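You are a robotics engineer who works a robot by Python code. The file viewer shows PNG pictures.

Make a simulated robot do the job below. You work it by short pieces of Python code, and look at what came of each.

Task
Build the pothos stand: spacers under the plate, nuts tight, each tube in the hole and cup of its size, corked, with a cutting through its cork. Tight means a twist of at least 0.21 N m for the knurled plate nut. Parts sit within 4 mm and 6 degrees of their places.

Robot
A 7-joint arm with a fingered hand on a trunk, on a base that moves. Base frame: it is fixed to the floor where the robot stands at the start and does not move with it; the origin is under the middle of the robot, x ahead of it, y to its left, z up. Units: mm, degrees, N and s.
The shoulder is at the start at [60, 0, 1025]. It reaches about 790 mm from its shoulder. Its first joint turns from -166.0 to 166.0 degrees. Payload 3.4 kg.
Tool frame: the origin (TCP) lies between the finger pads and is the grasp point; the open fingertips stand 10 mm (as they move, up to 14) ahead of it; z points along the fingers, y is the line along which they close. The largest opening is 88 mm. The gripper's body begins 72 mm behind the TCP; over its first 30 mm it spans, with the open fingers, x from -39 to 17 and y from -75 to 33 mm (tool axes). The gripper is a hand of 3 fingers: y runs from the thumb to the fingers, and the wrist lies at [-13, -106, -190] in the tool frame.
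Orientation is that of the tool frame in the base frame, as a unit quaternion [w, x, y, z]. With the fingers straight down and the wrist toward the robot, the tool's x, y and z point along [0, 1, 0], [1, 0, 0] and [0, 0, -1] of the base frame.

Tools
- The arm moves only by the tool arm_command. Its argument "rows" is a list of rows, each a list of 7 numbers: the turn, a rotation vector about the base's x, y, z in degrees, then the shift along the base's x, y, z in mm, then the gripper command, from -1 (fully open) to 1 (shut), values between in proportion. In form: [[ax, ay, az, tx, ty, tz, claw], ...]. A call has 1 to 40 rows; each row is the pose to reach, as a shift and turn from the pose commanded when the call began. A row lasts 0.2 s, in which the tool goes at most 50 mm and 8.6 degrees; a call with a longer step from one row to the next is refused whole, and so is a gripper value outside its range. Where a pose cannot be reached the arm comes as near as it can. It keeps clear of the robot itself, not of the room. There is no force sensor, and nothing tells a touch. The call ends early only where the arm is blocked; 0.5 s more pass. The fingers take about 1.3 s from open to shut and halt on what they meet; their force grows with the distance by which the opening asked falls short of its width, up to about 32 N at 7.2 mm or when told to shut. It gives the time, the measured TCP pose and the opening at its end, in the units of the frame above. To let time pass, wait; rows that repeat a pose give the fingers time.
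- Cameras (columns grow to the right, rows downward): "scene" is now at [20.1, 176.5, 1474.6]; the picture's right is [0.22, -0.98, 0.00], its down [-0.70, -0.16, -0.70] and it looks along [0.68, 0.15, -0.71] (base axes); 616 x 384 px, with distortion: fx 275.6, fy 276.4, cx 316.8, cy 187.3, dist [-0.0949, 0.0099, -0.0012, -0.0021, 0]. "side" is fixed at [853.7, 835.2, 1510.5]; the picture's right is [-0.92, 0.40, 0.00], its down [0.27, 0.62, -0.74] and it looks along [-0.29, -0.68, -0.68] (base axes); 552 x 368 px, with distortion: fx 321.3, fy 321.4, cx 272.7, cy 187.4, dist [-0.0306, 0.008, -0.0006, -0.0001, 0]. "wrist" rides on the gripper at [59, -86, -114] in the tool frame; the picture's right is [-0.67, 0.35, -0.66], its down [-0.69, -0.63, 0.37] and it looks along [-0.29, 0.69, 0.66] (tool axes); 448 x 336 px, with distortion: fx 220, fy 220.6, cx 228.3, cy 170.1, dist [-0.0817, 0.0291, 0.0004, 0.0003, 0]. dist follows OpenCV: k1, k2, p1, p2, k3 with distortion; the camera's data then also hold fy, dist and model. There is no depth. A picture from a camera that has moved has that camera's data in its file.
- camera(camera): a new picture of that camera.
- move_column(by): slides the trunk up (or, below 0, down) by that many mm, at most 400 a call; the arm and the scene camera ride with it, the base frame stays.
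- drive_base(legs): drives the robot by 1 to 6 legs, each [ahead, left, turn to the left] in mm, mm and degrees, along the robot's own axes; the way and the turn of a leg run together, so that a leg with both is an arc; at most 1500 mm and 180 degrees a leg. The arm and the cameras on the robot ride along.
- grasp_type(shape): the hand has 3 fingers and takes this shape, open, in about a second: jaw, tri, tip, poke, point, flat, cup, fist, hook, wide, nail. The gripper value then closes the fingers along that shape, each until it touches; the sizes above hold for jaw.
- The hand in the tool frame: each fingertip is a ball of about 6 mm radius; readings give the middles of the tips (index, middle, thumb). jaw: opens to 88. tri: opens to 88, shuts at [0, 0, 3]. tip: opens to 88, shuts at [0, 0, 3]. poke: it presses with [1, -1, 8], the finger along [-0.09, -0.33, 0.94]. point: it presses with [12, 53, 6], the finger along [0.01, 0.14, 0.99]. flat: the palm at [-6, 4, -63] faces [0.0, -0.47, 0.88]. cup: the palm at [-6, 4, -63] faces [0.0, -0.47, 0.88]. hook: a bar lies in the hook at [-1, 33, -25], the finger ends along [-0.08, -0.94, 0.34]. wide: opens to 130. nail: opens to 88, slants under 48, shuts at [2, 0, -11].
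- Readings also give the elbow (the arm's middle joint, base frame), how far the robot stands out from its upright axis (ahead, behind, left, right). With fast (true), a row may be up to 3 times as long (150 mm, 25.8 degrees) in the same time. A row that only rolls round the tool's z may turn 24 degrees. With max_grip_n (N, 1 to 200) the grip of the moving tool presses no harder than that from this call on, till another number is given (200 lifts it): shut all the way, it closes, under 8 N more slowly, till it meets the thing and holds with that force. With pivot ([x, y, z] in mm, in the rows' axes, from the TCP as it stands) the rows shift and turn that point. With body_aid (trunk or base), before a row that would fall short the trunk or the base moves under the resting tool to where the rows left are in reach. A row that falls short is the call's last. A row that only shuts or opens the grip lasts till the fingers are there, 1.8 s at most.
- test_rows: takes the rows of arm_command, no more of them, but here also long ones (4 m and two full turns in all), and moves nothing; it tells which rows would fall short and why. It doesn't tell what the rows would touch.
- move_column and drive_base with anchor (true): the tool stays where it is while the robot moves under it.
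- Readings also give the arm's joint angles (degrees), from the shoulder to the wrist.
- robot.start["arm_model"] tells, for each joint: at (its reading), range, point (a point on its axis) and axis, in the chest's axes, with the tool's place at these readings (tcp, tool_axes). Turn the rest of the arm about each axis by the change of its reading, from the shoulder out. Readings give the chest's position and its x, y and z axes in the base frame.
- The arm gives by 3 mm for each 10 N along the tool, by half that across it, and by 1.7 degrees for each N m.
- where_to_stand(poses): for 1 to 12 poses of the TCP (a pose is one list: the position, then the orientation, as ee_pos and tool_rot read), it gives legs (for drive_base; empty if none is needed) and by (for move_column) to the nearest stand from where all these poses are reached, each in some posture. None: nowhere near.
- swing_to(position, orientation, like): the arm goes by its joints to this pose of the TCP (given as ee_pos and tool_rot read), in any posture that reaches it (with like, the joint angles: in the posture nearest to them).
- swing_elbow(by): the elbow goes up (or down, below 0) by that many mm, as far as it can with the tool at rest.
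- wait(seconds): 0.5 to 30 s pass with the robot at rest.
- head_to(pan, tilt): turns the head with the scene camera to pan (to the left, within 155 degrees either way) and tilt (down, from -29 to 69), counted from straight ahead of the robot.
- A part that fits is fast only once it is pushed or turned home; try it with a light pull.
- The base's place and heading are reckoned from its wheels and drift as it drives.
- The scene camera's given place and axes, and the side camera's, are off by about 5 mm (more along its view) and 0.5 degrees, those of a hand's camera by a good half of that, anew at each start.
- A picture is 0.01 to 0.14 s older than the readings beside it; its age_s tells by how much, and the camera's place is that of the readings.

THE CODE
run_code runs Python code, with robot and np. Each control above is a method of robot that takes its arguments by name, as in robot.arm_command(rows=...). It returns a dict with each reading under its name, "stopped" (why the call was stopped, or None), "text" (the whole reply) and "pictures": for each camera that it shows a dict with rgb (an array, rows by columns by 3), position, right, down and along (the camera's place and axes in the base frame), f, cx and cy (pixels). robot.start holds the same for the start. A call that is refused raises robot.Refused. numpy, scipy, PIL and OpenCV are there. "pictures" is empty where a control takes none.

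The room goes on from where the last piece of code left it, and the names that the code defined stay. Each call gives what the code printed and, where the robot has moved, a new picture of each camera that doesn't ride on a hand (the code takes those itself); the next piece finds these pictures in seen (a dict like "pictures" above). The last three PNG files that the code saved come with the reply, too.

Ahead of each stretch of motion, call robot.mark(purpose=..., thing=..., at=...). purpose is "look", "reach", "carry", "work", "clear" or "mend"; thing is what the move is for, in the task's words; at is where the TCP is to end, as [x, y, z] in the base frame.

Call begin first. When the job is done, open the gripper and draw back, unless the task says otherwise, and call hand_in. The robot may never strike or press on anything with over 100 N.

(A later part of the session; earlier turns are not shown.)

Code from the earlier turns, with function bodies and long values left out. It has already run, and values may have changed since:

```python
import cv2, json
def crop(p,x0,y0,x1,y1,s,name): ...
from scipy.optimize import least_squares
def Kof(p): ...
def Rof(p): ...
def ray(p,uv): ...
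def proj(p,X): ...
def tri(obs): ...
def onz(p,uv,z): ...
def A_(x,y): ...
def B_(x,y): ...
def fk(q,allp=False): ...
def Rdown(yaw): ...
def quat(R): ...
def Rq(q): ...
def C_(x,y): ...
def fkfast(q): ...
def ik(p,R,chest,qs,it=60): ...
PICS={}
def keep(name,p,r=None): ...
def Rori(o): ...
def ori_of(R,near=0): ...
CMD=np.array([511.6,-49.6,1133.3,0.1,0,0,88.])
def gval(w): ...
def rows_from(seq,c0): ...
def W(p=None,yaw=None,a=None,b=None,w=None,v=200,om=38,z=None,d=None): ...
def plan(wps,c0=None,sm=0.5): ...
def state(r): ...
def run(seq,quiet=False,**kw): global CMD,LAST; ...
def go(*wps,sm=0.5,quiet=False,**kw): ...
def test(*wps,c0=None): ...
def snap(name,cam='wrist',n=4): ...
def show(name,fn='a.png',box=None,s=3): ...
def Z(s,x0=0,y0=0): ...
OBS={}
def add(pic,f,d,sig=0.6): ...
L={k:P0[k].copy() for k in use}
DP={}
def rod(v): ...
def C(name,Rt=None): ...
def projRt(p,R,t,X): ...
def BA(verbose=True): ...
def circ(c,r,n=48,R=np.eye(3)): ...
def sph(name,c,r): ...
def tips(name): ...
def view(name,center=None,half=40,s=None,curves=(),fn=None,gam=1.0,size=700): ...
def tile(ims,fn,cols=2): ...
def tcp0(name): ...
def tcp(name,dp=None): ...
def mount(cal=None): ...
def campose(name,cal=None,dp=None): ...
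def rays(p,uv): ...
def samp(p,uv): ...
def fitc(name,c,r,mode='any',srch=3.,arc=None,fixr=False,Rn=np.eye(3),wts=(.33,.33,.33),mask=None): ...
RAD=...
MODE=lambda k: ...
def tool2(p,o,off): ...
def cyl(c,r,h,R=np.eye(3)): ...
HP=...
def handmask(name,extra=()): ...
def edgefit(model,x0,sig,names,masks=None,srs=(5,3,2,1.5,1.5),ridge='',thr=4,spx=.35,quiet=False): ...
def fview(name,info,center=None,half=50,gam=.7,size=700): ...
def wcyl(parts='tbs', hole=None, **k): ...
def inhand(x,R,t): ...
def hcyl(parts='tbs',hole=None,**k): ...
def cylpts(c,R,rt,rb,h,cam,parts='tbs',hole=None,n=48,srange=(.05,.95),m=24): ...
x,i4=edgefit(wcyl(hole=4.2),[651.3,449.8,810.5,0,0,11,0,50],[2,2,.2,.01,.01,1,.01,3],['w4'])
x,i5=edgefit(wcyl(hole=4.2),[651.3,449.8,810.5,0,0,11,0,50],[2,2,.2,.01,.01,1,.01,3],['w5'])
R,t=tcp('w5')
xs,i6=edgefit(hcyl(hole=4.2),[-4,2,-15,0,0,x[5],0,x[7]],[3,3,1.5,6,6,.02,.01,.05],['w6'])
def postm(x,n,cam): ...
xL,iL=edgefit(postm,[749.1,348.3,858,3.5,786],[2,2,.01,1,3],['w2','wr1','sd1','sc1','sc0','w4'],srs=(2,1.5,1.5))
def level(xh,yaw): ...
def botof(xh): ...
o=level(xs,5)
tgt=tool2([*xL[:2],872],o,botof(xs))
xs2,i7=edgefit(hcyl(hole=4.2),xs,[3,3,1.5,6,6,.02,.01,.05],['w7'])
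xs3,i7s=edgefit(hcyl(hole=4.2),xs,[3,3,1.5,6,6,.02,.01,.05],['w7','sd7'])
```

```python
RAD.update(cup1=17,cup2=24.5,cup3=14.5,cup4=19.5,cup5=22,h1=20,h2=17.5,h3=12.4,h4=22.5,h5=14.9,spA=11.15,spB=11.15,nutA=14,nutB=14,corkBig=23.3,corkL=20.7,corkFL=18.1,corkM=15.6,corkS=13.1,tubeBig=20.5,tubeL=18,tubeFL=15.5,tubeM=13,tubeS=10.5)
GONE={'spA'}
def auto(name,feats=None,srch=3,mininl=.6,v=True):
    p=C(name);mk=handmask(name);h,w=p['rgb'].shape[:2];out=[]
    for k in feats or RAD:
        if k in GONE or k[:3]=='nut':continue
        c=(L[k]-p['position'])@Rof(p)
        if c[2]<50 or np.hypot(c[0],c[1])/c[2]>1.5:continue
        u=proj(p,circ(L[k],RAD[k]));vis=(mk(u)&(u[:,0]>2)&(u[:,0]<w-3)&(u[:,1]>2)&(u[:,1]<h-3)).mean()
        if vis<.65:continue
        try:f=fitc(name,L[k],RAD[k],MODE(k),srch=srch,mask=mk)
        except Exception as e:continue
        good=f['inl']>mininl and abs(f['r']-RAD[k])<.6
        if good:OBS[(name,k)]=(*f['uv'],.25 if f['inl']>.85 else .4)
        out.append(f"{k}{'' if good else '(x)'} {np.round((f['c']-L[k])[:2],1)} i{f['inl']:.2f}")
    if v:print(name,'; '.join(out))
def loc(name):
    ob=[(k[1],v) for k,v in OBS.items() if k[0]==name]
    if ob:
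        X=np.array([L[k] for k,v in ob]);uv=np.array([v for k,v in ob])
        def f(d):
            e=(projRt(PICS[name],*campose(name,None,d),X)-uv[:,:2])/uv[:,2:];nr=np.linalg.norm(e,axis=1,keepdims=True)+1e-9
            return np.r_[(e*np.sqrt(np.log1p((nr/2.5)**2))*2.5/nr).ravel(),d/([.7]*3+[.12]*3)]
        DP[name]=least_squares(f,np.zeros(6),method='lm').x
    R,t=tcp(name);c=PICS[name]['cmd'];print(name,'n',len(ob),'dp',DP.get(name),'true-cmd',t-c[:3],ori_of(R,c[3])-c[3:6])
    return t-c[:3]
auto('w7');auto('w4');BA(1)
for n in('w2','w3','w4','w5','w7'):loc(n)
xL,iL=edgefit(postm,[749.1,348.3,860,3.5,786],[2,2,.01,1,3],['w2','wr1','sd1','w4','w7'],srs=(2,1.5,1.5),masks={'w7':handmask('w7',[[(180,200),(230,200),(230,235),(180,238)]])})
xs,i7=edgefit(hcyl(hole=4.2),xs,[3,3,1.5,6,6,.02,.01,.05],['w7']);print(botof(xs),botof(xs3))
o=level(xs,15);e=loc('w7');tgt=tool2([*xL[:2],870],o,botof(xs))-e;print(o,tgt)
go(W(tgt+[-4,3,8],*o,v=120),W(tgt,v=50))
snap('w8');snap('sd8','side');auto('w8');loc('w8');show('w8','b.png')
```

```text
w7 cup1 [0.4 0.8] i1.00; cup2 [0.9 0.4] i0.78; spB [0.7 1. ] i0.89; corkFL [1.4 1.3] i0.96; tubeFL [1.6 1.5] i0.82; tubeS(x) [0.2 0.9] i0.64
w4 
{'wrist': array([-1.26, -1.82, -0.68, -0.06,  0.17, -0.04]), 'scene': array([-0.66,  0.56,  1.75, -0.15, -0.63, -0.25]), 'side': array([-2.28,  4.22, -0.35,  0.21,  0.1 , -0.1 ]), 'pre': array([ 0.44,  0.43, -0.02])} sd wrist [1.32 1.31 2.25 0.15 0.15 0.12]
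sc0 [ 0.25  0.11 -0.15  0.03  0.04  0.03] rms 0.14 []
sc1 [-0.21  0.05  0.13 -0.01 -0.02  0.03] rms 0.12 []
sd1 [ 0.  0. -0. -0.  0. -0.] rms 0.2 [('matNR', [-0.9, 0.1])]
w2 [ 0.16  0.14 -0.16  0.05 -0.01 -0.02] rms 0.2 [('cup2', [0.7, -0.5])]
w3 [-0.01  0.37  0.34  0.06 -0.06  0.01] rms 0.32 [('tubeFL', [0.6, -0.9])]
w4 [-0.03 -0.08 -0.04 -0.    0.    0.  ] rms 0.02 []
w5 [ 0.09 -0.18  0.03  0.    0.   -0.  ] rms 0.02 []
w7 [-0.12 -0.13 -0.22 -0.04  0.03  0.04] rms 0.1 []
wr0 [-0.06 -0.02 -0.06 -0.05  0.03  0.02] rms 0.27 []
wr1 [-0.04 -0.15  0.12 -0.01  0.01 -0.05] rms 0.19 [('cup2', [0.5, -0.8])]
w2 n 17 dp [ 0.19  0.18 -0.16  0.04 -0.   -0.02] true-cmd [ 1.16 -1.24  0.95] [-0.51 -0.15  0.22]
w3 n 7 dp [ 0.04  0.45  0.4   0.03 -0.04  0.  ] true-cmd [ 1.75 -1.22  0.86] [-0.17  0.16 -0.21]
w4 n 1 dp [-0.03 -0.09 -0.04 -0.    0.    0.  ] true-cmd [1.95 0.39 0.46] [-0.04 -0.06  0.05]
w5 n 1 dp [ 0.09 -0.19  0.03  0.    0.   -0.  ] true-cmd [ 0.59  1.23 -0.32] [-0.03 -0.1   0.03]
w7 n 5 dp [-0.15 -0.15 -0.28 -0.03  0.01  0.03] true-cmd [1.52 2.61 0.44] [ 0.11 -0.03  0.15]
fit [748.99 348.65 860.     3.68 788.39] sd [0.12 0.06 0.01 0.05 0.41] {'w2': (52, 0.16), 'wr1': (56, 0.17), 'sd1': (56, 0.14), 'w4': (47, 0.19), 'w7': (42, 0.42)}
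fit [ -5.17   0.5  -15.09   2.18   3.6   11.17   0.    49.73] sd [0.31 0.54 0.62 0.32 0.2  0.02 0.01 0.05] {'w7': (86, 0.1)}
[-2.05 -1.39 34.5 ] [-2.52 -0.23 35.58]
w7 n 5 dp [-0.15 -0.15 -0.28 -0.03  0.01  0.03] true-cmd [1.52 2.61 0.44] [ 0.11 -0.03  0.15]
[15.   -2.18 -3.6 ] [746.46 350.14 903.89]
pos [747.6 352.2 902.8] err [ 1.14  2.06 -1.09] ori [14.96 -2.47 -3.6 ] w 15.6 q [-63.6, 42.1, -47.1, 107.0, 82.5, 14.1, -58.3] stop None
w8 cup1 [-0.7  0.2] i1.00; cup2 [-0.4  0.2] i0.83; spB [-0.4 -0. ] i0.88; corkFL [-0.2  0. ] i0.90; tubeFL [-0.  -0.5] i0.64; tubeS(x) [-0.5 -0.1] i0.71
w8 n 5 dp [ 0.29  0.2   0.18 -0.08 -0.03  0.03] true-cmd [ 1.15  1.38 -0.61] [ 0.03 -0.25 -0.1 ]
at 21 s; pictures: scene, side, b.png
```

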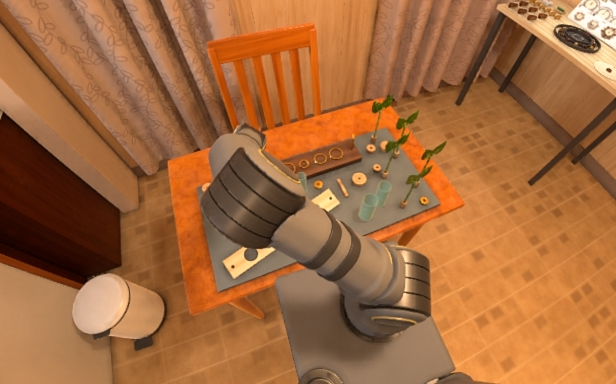

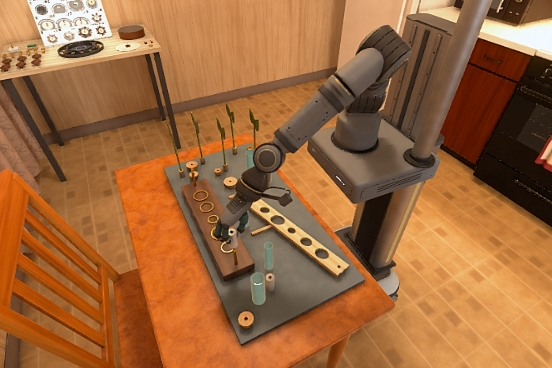

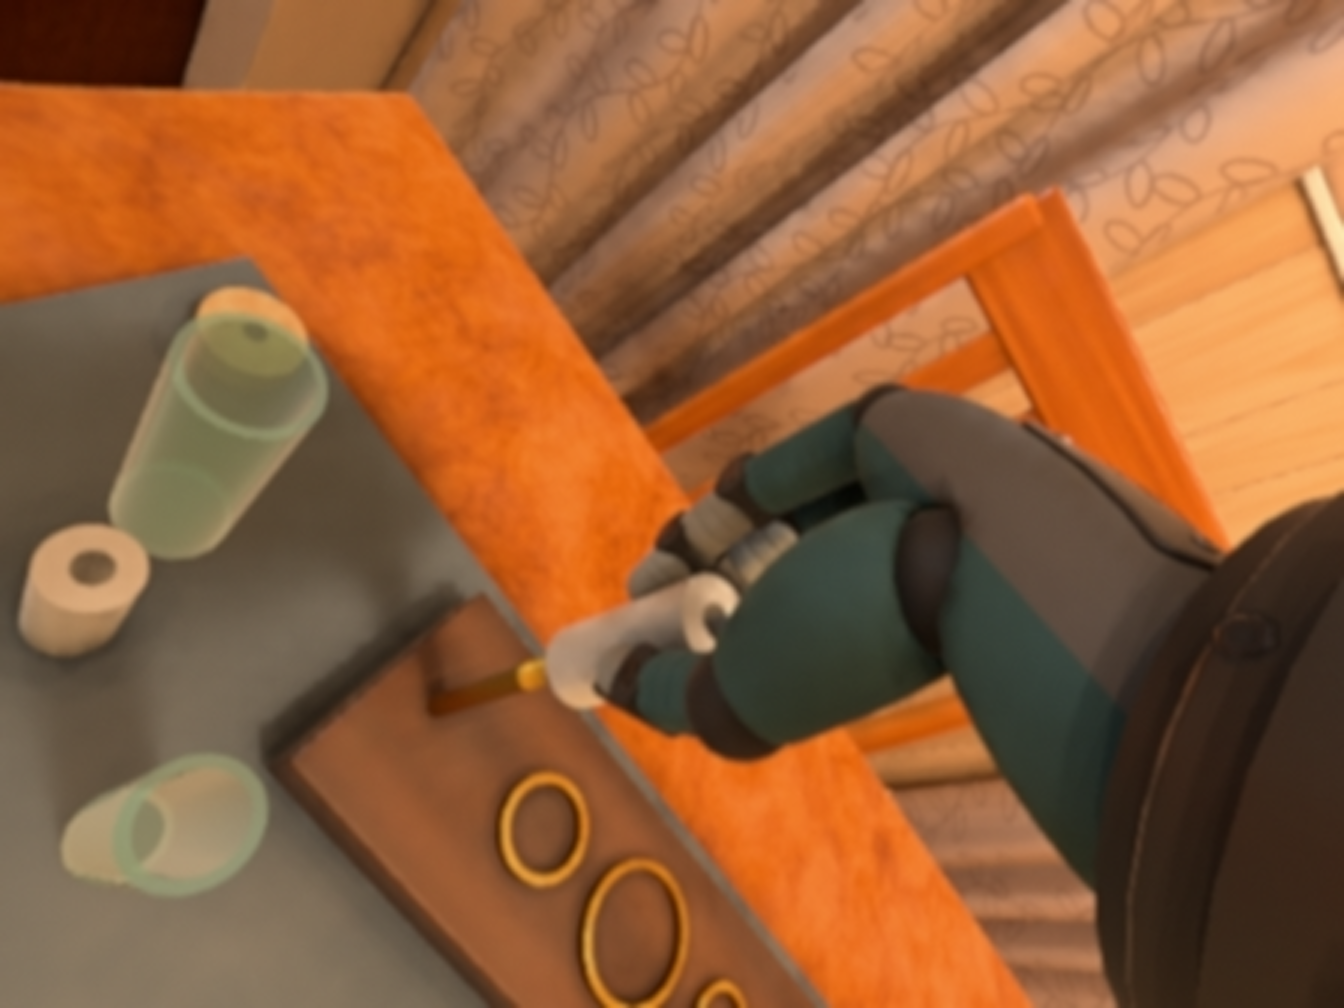

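```python
xp,ip=edgefit(postm,[749.,348.6,858,3.65,788.4],[2,2,.01,.2,1],['w8','sd1'],srs=(2,1.5,1.5))
c,R=inhand(xs,*tcp('w8'));x0=np.r_[c,0,0,11.17,0,49.73]
xw,iw=edgefit(wcyl(hole=4.2),x0,[2,2,1,2,2,.02,.01,.05],['w8'],srs=(2,1.5,1.5))
def wbot(x): return x[:3]-rod([x[3],x[4],0])@[0,0,x[7]]
print(wbot(xw))
xw,iw=edgefit(wcyl(hole=4.2),x0,[2,2,1,2,2,.02,.01,.05],['w8','sd8'],srs=(2,1.5,1.5));print(wbot(xw))
tile([fview('w8',ip,half=35),fview('w8',iw),fview('sd8',iw,half=25),view('sd8',wbot(xw),20,gam=.8)],'a.png')
```

```text
fit [749.35 349.1  858.     3.69 788.35] sd [0.24 0.12 0.01 0.07 0.61] {'w8': (56, 0.09), 'sd1': (56, 0.11)}
fit [748.66 347.2  918.5    0.07  -0.48  11.17   0.    49.73] sd [0.57 0.18 0.52 0.16 0.32 0.02 0.01 0.05] {'w8': (87, 0.1)}
[749.07 347.27 868.77]
fit [749.83 346.87 917.45   0.17   0.04  11.18   0.    49.73] sd [0.24 0.11 0.22 0.16 0.22 0.02 0.01 0.05] {'w8': (88, 0.13), 'sd8': (139, 0.25)}
[749.79 347.01 867.71]
at 21 s; pictures: a.png
```

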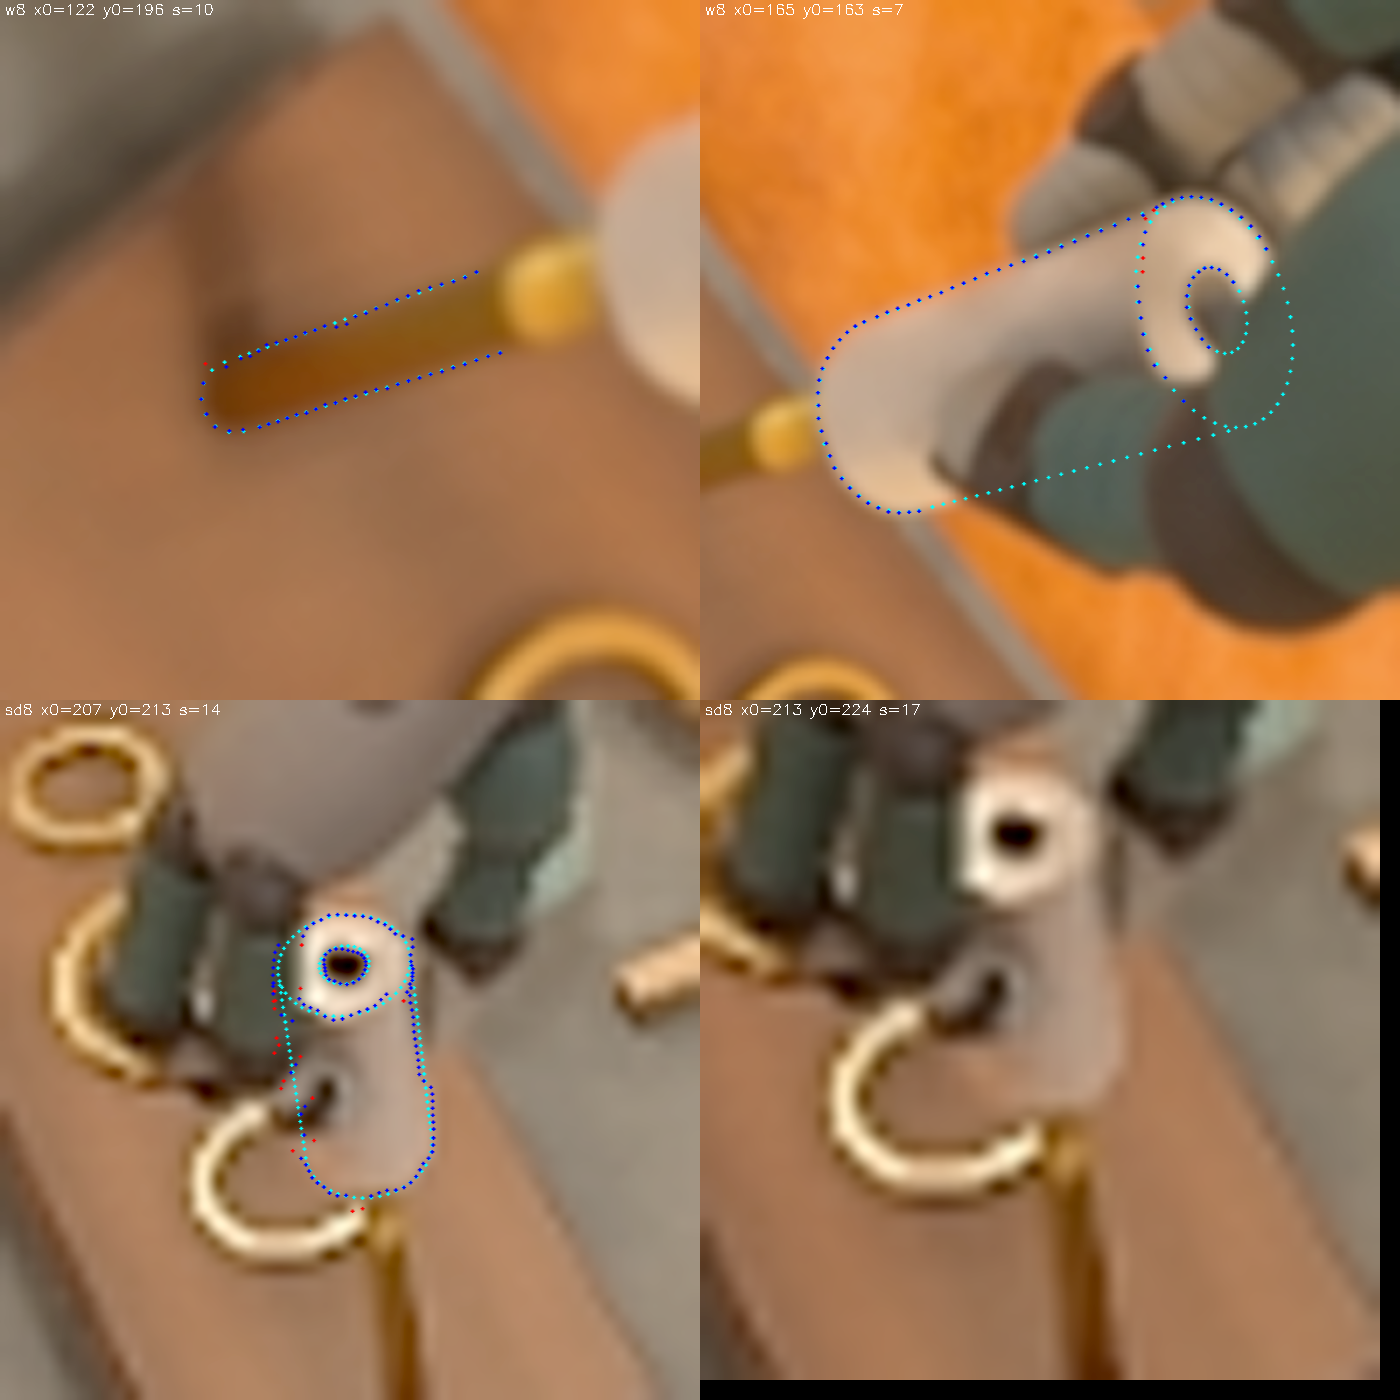

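```python
go(W(d=[-.3,1.9,-4.5],v=30),sm=.3)
def chk(n,xh,post,side=True,R0=None):
    snap(n);auto(n,v=False);loc(n)
    xp,ip=edgefit(postm,[*post[:2],858,3.68,788.4],[.7,.7,.01,.05,.5],[n],srs=(2,1.5,1.5),quiet=True)
    c,R=inhand(xh,*tcp(n));up=R[:,2];x0=np.r_[c,-np.degrees(up[1]),np.degrees(up[0]),xh[5:8]]
    xw,iw=edgefit(wcyl(hole=4.2),x0,[2,2,.7,2,2,.02,.01,.05],[n],srs=(3,2,1.5,1.5),quiet=True)
    print('post',xp[:2],'bottom',wbot(xw),'tilt',xw[3:5],'prior bottom',wbot(x0));ims=[fview(n,iw,half=60)]
    if side:
        snap('s'+n,'side');xw2,iw2=edgefit(wcyl(hole=4.2),xw,[2,2,.7,2,2,.02,.01,.05],[n,'s'+n],srs=(2,1.5,1.5),quiet=True);print('with side',wbot(xw2),xw2[3:5]);ims.append(view('s'+n,wbot(xw2),25,gam=.8))
    tile(ims,'a.png');return xp,xw
chk('w9',xs,[749.3,349.0]);
```

```text
pos [745.3 353.6 897.7] err [-0.86  1.56 -1.69] ori [14.87 -2.47 -3.59] w 15.6 q [-64.4, 43.5, -47.7, 106.8, 85.5, 14.5, -60.0] stop None
w9 n 5 dp [ 1.44  0.9   0.66 -0.05 -0.06  0.05] true-cmd [ 1.    1.79 -0.56] [-0.04 -0.3  -0.08]
post [749.32 349.05] bottom [748.53 349.62 864.49] tilt [ 0.06 -0.62] prior bottom [748.36 349.74 864.51]
with side [749.2  349.39 863.53] [ 0.15 -0.18]
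at 22 s; pictures: scene, side, a.png
```

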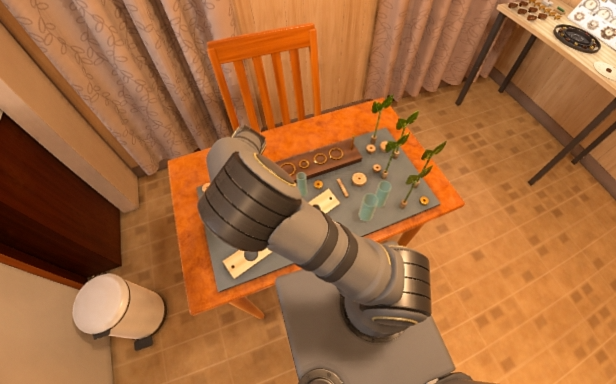

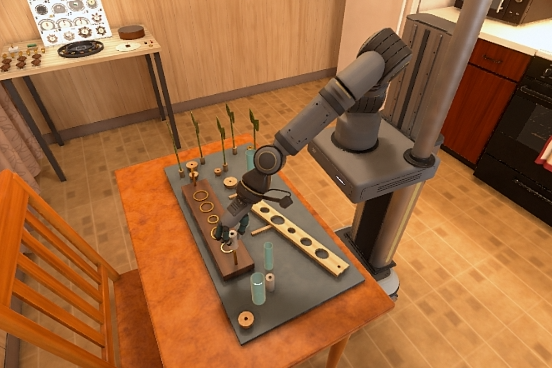

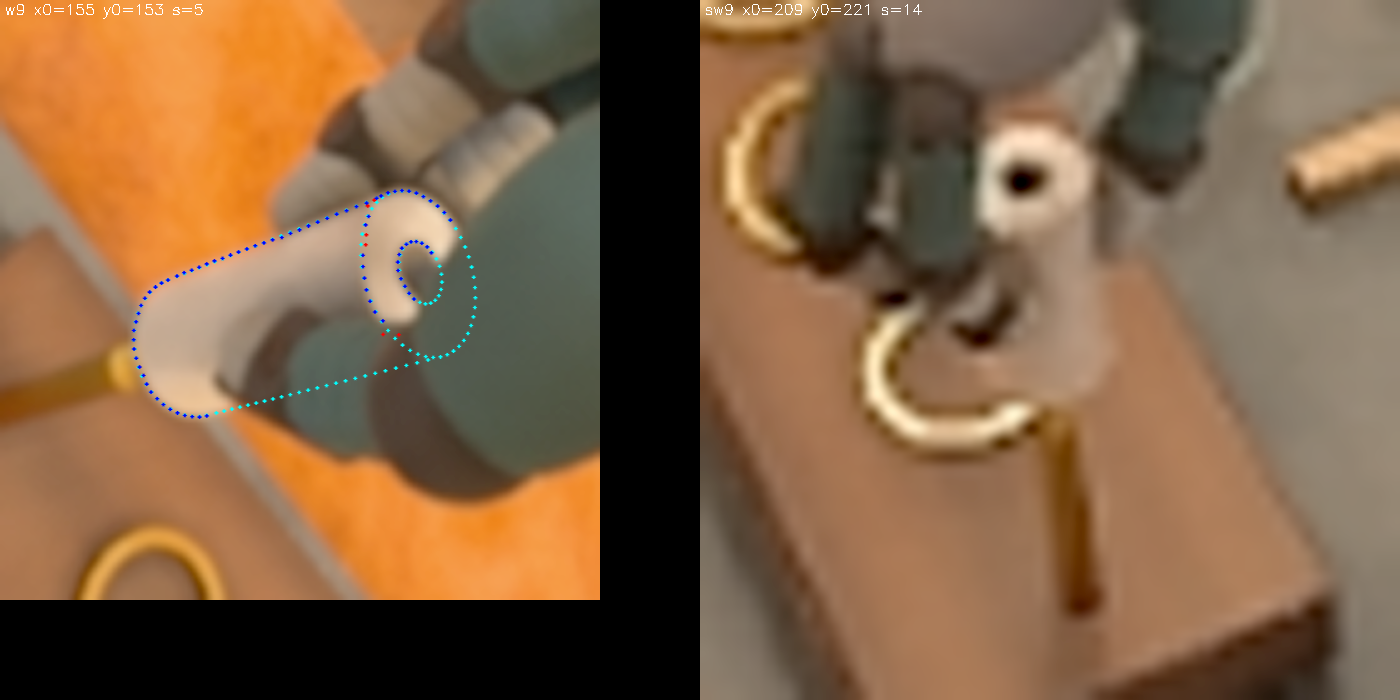

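```python
robot.mark(purpose='carry',thing='spacer',at=[747,353,823])
go(W(d=[.35,-.4,-2],v=20),W(d=[0,0,-11],v=20),sm=.3)
chk('w10',xs,[749.3,349.0],side=False);
print(edgefit(hcyl(hole=4.2),xs,[3,3,1.5,6,6,.02,.01,.05],['w10'])[0]-xs)
```

```text
pos [746.8 355.  884.7] err [ 0.29  3.36 -1.69] ori [14.87 -2.47 -3.59] w 15.6 q [-62.2, 44.5, -44.8, 106.4, 90.8, 13.1, -65.5] stop None
w10 n 5 dp [ 1.11  0.04  1.05 -0.11 -0.07  0.  ] true-cmd [ 1.29  2.98 -0.37] [-0.04 -0.32 -0.13]
post [749.27 349.18] bottom [749.08 349.94 851.66] tilt [-0.63 -0.4 ] prior bottom [749.01 350.5  851.71]
fit [ -5.22   0.52 -15.02   2.29   3.02  11.17   0.    49.73] sd [0.29 0.5  0.57 0.3  0.2  0.02 0.01 0.05] {'w10': (86, 0.08)}
[-0.05  0.02  0.08  0.1  -0.58 -0.    0.   -0.  ]
at 23 s; pictures: scene, side, a.png
```

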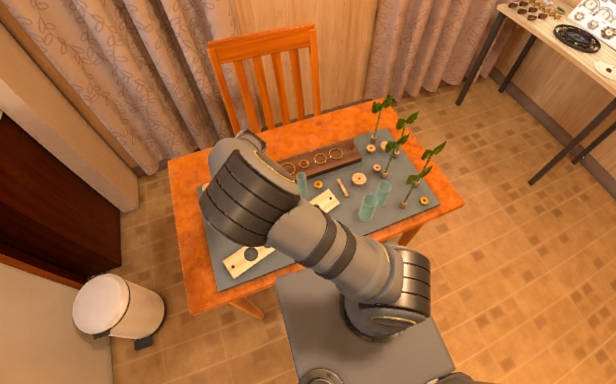

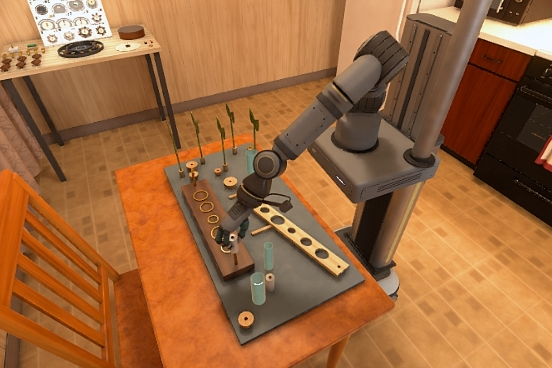

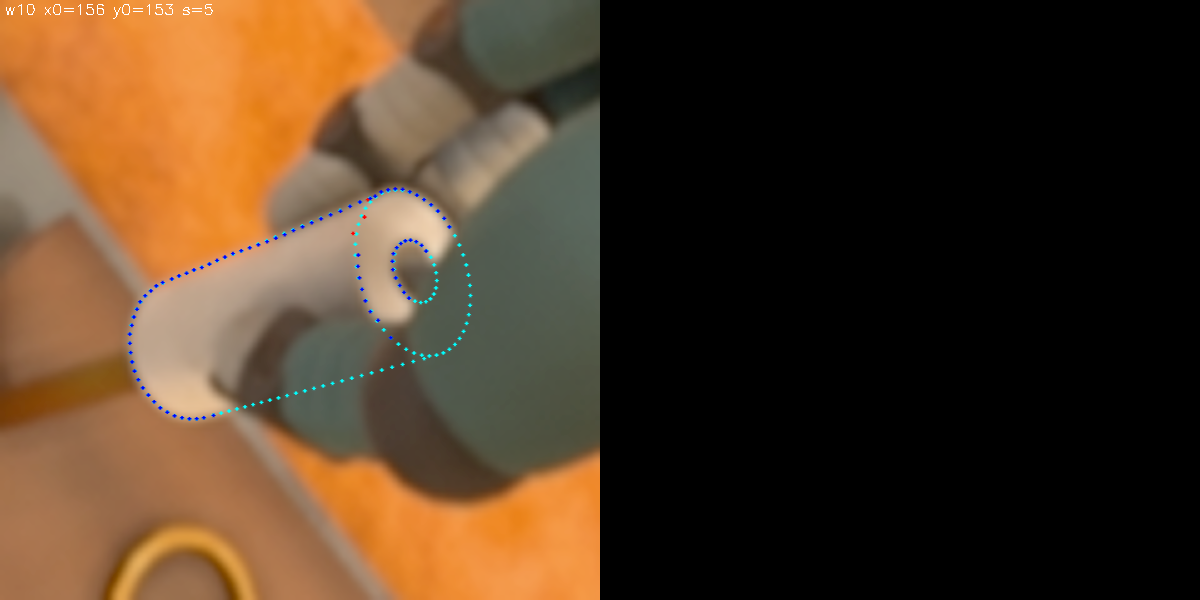

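```python
go(W(d=[0,-1,-10],v=40),W(d=[0,0,-52.5],v=55),sm=.4)
snap('w11');auto('w11');loc('w11')
xh,ih=edgefit(hcyl(hole=4.2),xs,[3,3,1.5,6,6,.02,.01,.05],['w11']);R,t=tcp('w11');print(xh-xs,t+R@botof(xh))
show('w11','a.png')
```

```text
pos [747.1 352.9 823.4] err [ 0.59  2.26 -0.49] ori [15.12 -2.4  -3.51] w 15.3 q [-63.2, 57.6, -46.0, 104.4, 120.3, 18.2, -86.4] stop None
w11 cup2 [-1.2  1.1] i0.67; spB [-1.  -0.1] i0.94; corkFL [-1.1  0.1] i0.82; tubeFL(x) [-0.6 -0.7] i0.50; tubeS(x) [-1.   0.1] i0.76
w11 n 3 dp [ 0.72 -0.19  0.53 -0.04  0.02 -0.06] true-cmd [ 1.44  1.99 -0.  ] [ 0.09 -0.2   0.07]
fit [ -5.24   0.5  -14.83   1.81   3.61  11.17   0.    49.73] sd [0.3  0.54 0.61 0.32 0.2  0.02 0.01 0.05] {'w11': (86, 0.1)}
[-0.07 -0.    0.27 -0.37  0.01 -0.    0.   -0.  ] [749.41 348.62 789.3 ]
at 25 s; pictures: scene, side, a.png
```

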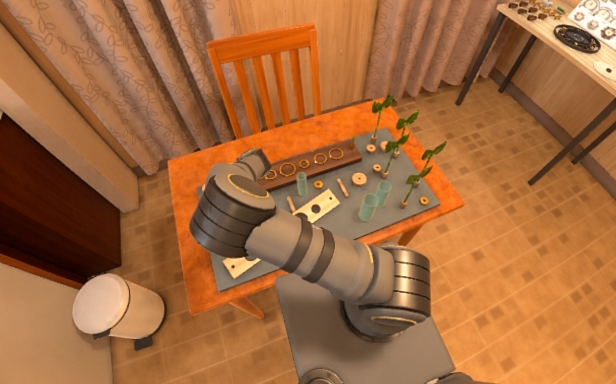

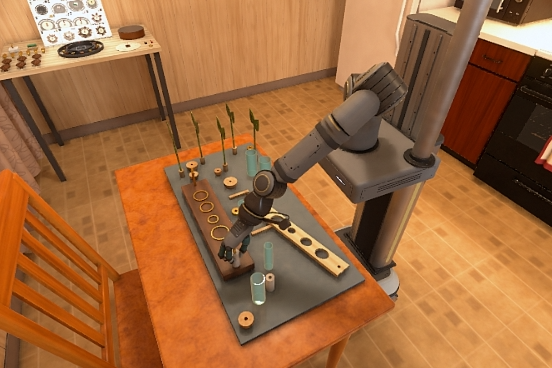

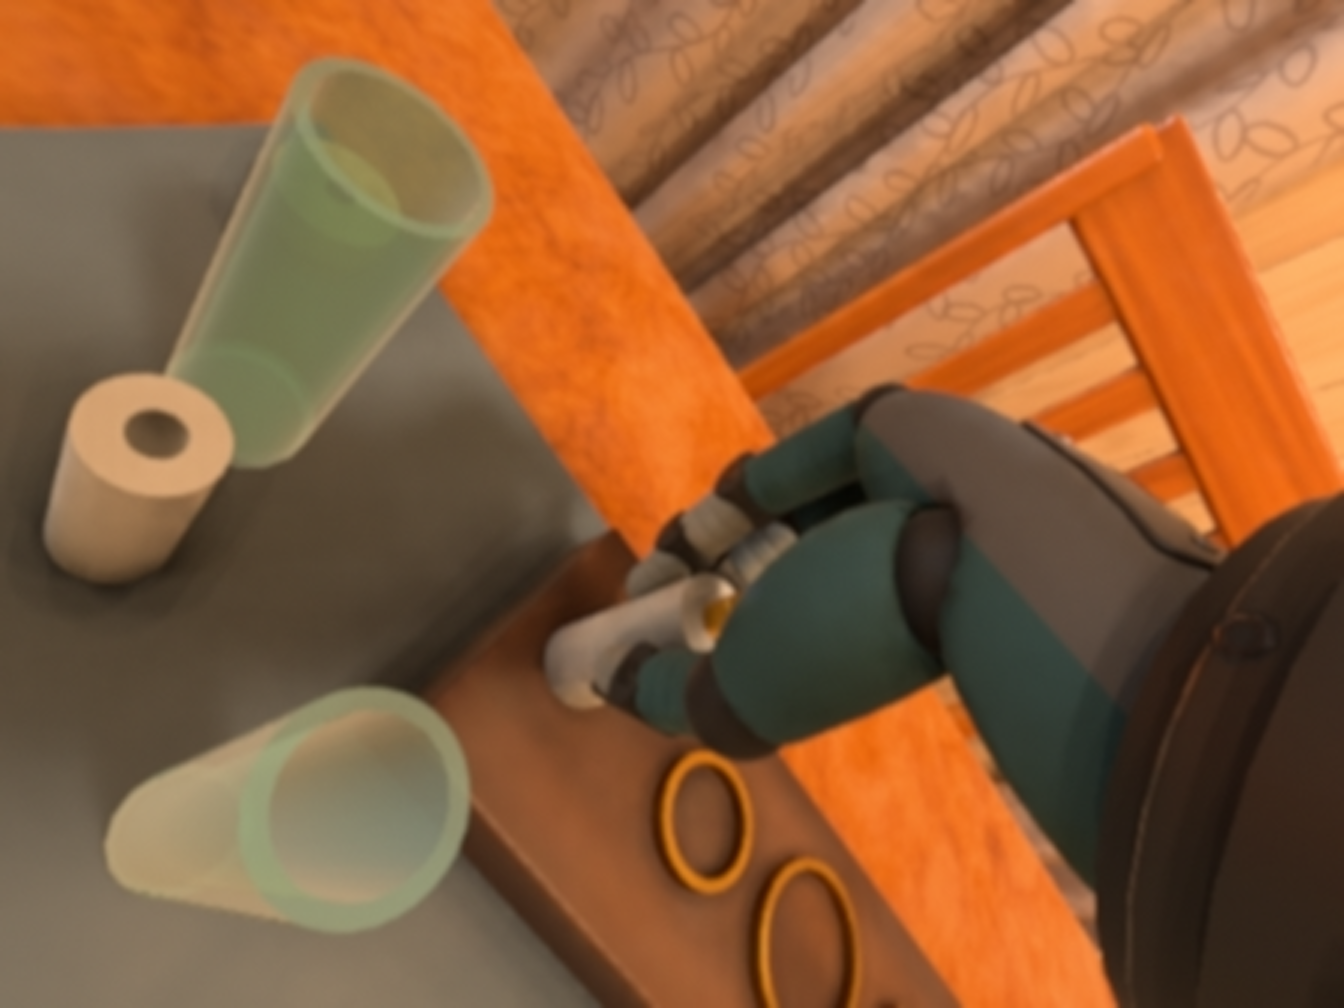

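```python
def grip(w,f=None,quiet=False):
    c=CMD.copy();c[6]=w
    r=run([c],quiet=True,**({} if f is None else dict(max_grip_n=f)))
    if not quiet:print('grip',r['grip_width'],r['fingertips'])
    return r
E0=np.array([1.3,1.8,0.])
g=tool2([*L['spB'][:2],799],[-55,0,0],[-3,0,0])-E0;print(g,L['spB'])
test(W(z=890),W([g[0]+3,g[1]-8,890],yaw=-55,a=0,b=0),W(g))
robot.mark(purpose='clear',thing='spacer',at=[746,351,895])
grip(44)
go(W(z=885,v=130),sm=.4,quiet=True)
snap('w12')
robot.mark(purpose='reach',thing='spacer',at=g.tolist())
go(W([g[0]+3,g[1]-5,890],yaw=-55,a=0,b=0),W([g[0],g[1],875],v=100),W(z=842,v=100))
snap('w13');auto('w12');loc('w12');auto('w13');loc('w13');show('w12','a.png');show('w13','b.png')
```

```text
[689.12 434.05 799.  ] [687.97 434.13 810.21]
every row is in reach
fingertips at the last pose, as now bent (base frame): [[701.0, 430.0, 795.0], [689.0, 420.0, 795.0], [683.0, 447.0, 796.0]]
grip 43.0 [[6.6, 28.1, 3.3], [-9.4, 28.2, 2.7], [0.6, -29.8, 1.2]]
pos [690.  434.9 840.3] err [ 0.88  0.85 -1.7 ] ori [-55.2   -0.18   0.18] w 43.2 q [-86.7, 91.4, -80.3, 74.0, 52.0, 68.7, 78.0] stop None
w12 cup1 [-0.2  0.3] i0.85; cup2 [0.1 0.1] i0.79; spB [-0.1 -0.1] i0.85; corkFL [0.  0.1] i0.85; tubeFL(x) [0.3 0.7] i0.35; tubeS(x) [-0.1 -0. ] i0.72
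w12 n 4 dp [ 0.01 -0.03  0.09 -0.01  0.01 -0.02] true-cmd [ 0.55  1.34 -0.26] [-0.08 -0.29 -0.05]
w13 cup1(x) [-0.7  0.4] i0.35; cup2(x) [-1.4 -0.4] i0.36; h3(x) [-0.9 -1. ] i0.51; h4(x) [-10.2  -7. ] i0.42; spB [-1.3  0.6] i0.81; corkFL [-1.6  0.1] i1.00; tubeFL(x) [-1.5  0.3] i0.58
w13 n 2 dp [ 1.15 -0.    0.6   0.01 -0.04  0.  ] true-cmd [ 1.45  1.26 -0.69] [-0.17 -0.2   0.22]
at 32 s; pictures: scene, side, a.png, b.png
```

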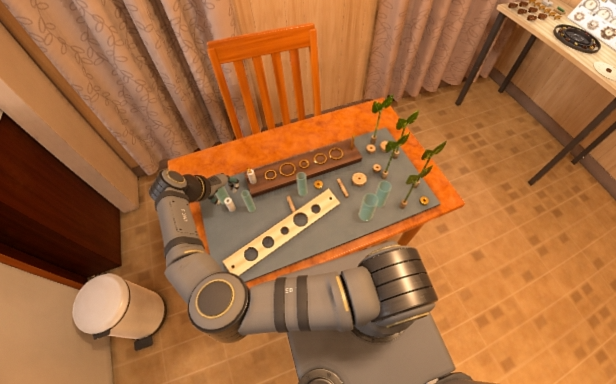

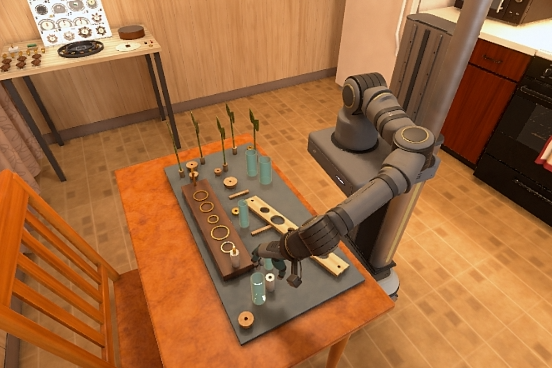

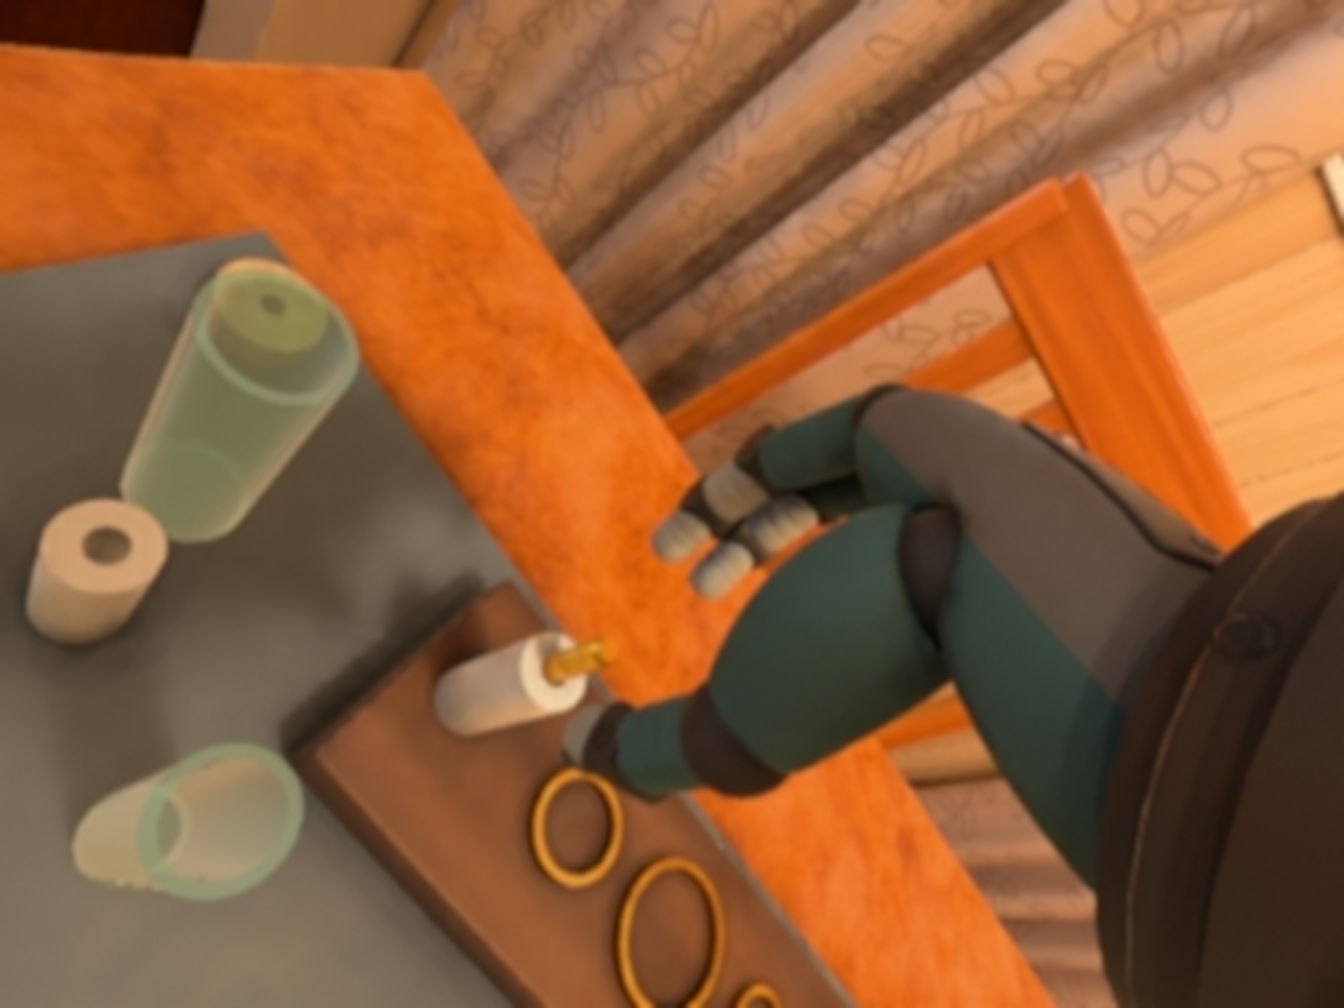

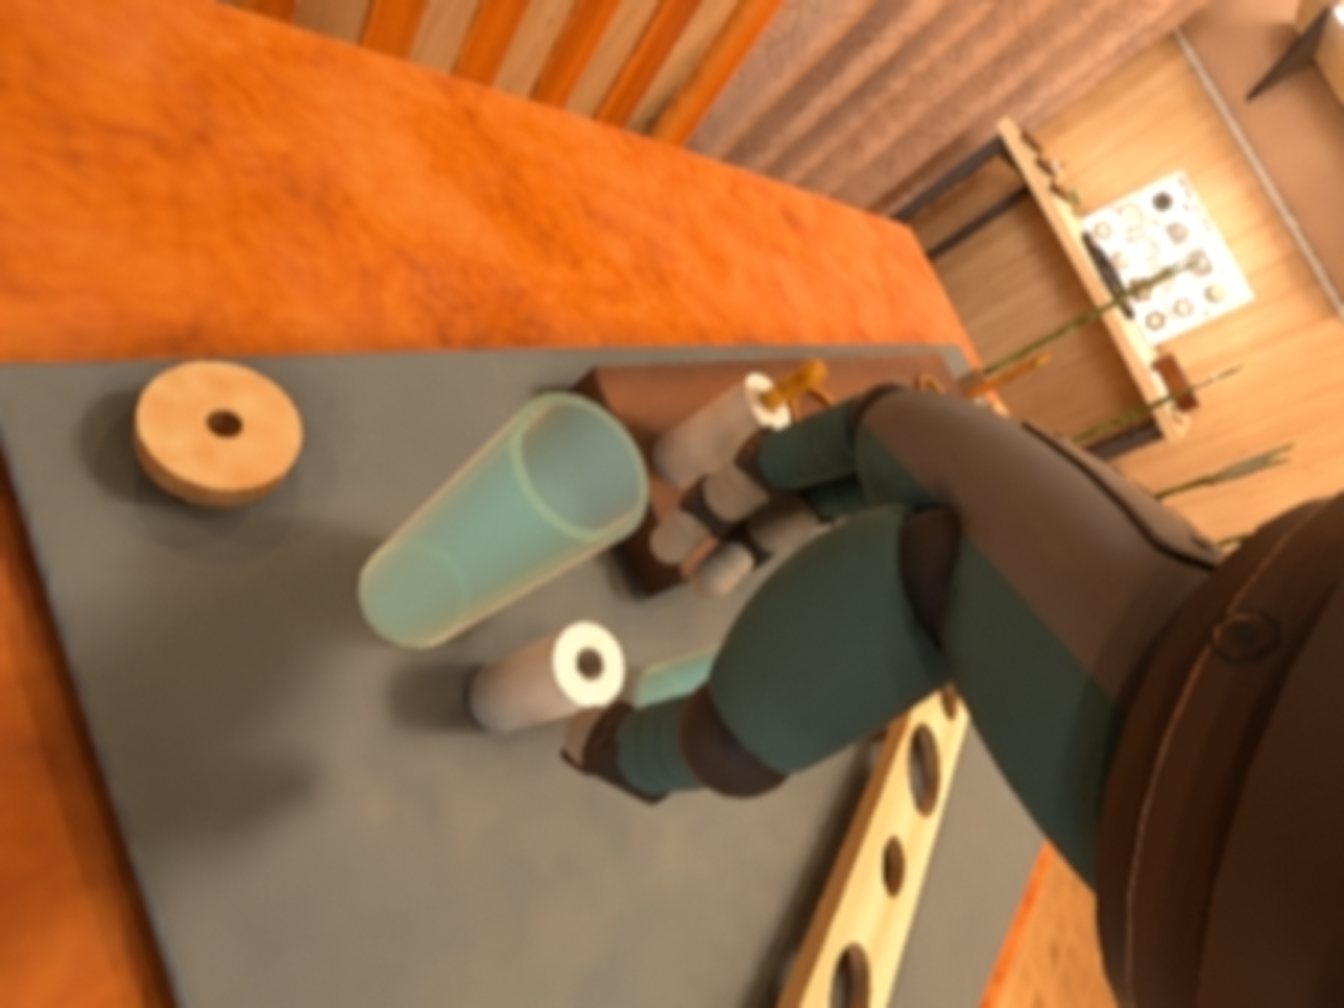

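```python
import time
for k in[k for k in OBS if k[1][:4]=='tube' and k[0] in('w3','w7','w8','w9','w10')]:OBS[k]=(*OBS[k][:2],1.0)
t_=time.time();BA(1);print(time.time()-t_)
xt,it=edgefit(wcyl('usb'),[*L['tubeFL'],0,0,16.8,0,94.5],[2,2,2,.01,.01,1,.01,2],['w7','w11','w12','w13'],srs=(3,2,1.5))
x,i13=edgefit(wcyl(hole=4.2),[*L['spB'],0,0,11.17,0,49.7],[2,2,.2,.01,.01,.1,.01,.3],['w13'])
e=loc('w13');g=tool2([*x[:2],799],[-55,0,0],[-3,0,0])-e;print(g)
go(W([g[0],g[1],830],v=60),W(g,v=70))
snap('w14');grip(0,15);snap('w15')
x,i5=edgefit(wcyl(hole=4.2),x,[2,2,.2,.01,.01,.1,.01,.3],['w14']);R,t=tcp('w14');xb=R.T@(x[:3]-t);print('tool',xb)
xs,i6=edgefit(hcyl(hole=4.2),[*(xb+[-1,0,-.5]),0,0,11.17,0,49.7],[3,3,.8,6,6,.02,.01,.05],['w15'])
tile([fview('w14',i5),fview('w15',i6),fview('w13',it,half=70),fview('w11',it,half=85)],'a.png')
```

```text
{'wrist': array([-0.6 , -1.28, -0.14, -0.15,  0.06, -0.06]), 'scene': array([-1.15,  0.49,  2.63, -0.23, -0.64, -0.23]), 'side': array([-2.66,  5.82,  0.8 ,  0.25,  0.17, -0.15]), 'pre': array([ 0.52,  0.55, -0.02])} sd wrist [0.56 0.58 2.15 0.12 0.12 0.09]
sc0 [ 0.29  0.1  -0.15  0.04  0.04  0.02] rms 0.14 []
sc1 [-0.21  0.08  0.11 -0.02 -0.    0.04] rms 0.11 []
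sd1 [ 0.  0. -0. -0.  0. -0.] rms 0.19 [('matNR', [-1.0, 0.1])]
w10 [ 0.55 -0.17  0.55 -0.06 -0.08 -0.01] rms 0.13 []
w11 [-0.01 -0.24  0.17 -0.04 -0.01 -0.05] rms 0.07 []
w12 [-0.5  -0.1  -0.23 -0.01  0.06 -0.02] rms 0.07 []
w13 [-0.09  0.07  0.14  0.02 -0.    0.02] rms 0.09 []
w2 [ 0.08  0.19 -0.24  0.05  0.02 -0.03] rms 0.22 [('cup2', [0.7, -0.5]), ('tubeFL', [0.8, -0.4])]
w3 [-0.01  0.32  0.2   0.09 -0.02 -0.01] rms 0.32 [('tubeFL', [0.8, -0.8])]
w4 [-0.14 -0.08 -0.11 -0.    0.01  0.  ] rms 0.04 []
w5 [-0.05 -0.22 -0.12  0.   -0.   -0.  ] rms 0.03 []
w7 [-0.39 -0.22 -0.4  -0.01  0.08  0.02] rms 0.19 []
w8 [-0.17 -0.03 -0.19 -0.02  0.02  0.03] rms 0.14 []
w9 [ 0.83  0.59  0.23  0.03 -0.08  0.05] rms 0.18 []
wr0 [-0.07 -0.02 -0.04 -0.04  0.02  0.03] rms 0.28 []
wr1 [-0.06 -0.14  0.07 -0.02  0.03 -0.05] rms 0.2 [('cup2', [0.5, -0.8])]
1.729917287826538
fit [725.73 452.51 854.21   0.     0.    17.08   0.    93.08] sd [0.03 0.02 0.05 0.01 0.01 0.02 0.01 0.19] {'w7': (91, 0.21), 'w11': (84, 0.12), 'w12': (90, 0.06), 'w13': (96, 0.07)}
fit [687.41 434.81 809.25  -0.    -0.    11.14  -0.    49.56] sd [0.06 0.15 0.2  0.01 0.01 0.05 0.01 0.23] {'w13': (127, 0.12)}
w13 n 2 dp [-0.12  0.11  0.21  0.01 -0.    0.01] true-cmd [ 0.18  1.37 -1.09] [-0.16 -0.18  0.18]
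[689.68 435.15 800.09]
pos [690.3 438.5 800.4] err [0.62 3.35 0.31] ori [-55.2   -0.18   0.18] w 43.2 q [-85.0, 96.9, -78.9, 69.9, 55.1, 67.2, 81.2] stop None
grip 13.9 [[4.4, 11.0, 2.2], [-9.5, 12.6, 4.3], [0.6, -14.1, 2.2]]
fit [687.25 434.68 809.27  -0.    -0.    11.18  -0.    49.62] sd [0.06 0.2  0.19 0.01 0.01 0.06 0.01 0.2 ] {'w14': (100, 0.1)}
tool [-4.43  1.02 -9.28]
fit [-5.06 -0.74 -9.55 -0.47  0.92 11.17 -0.   49.7 ] sd [0.27 0.46 0.54 0.28 0.19 0.02 0.01 0.05] {'w15': (87, 0.14)}
at 35 s; pictures: scene, side, a.png
```

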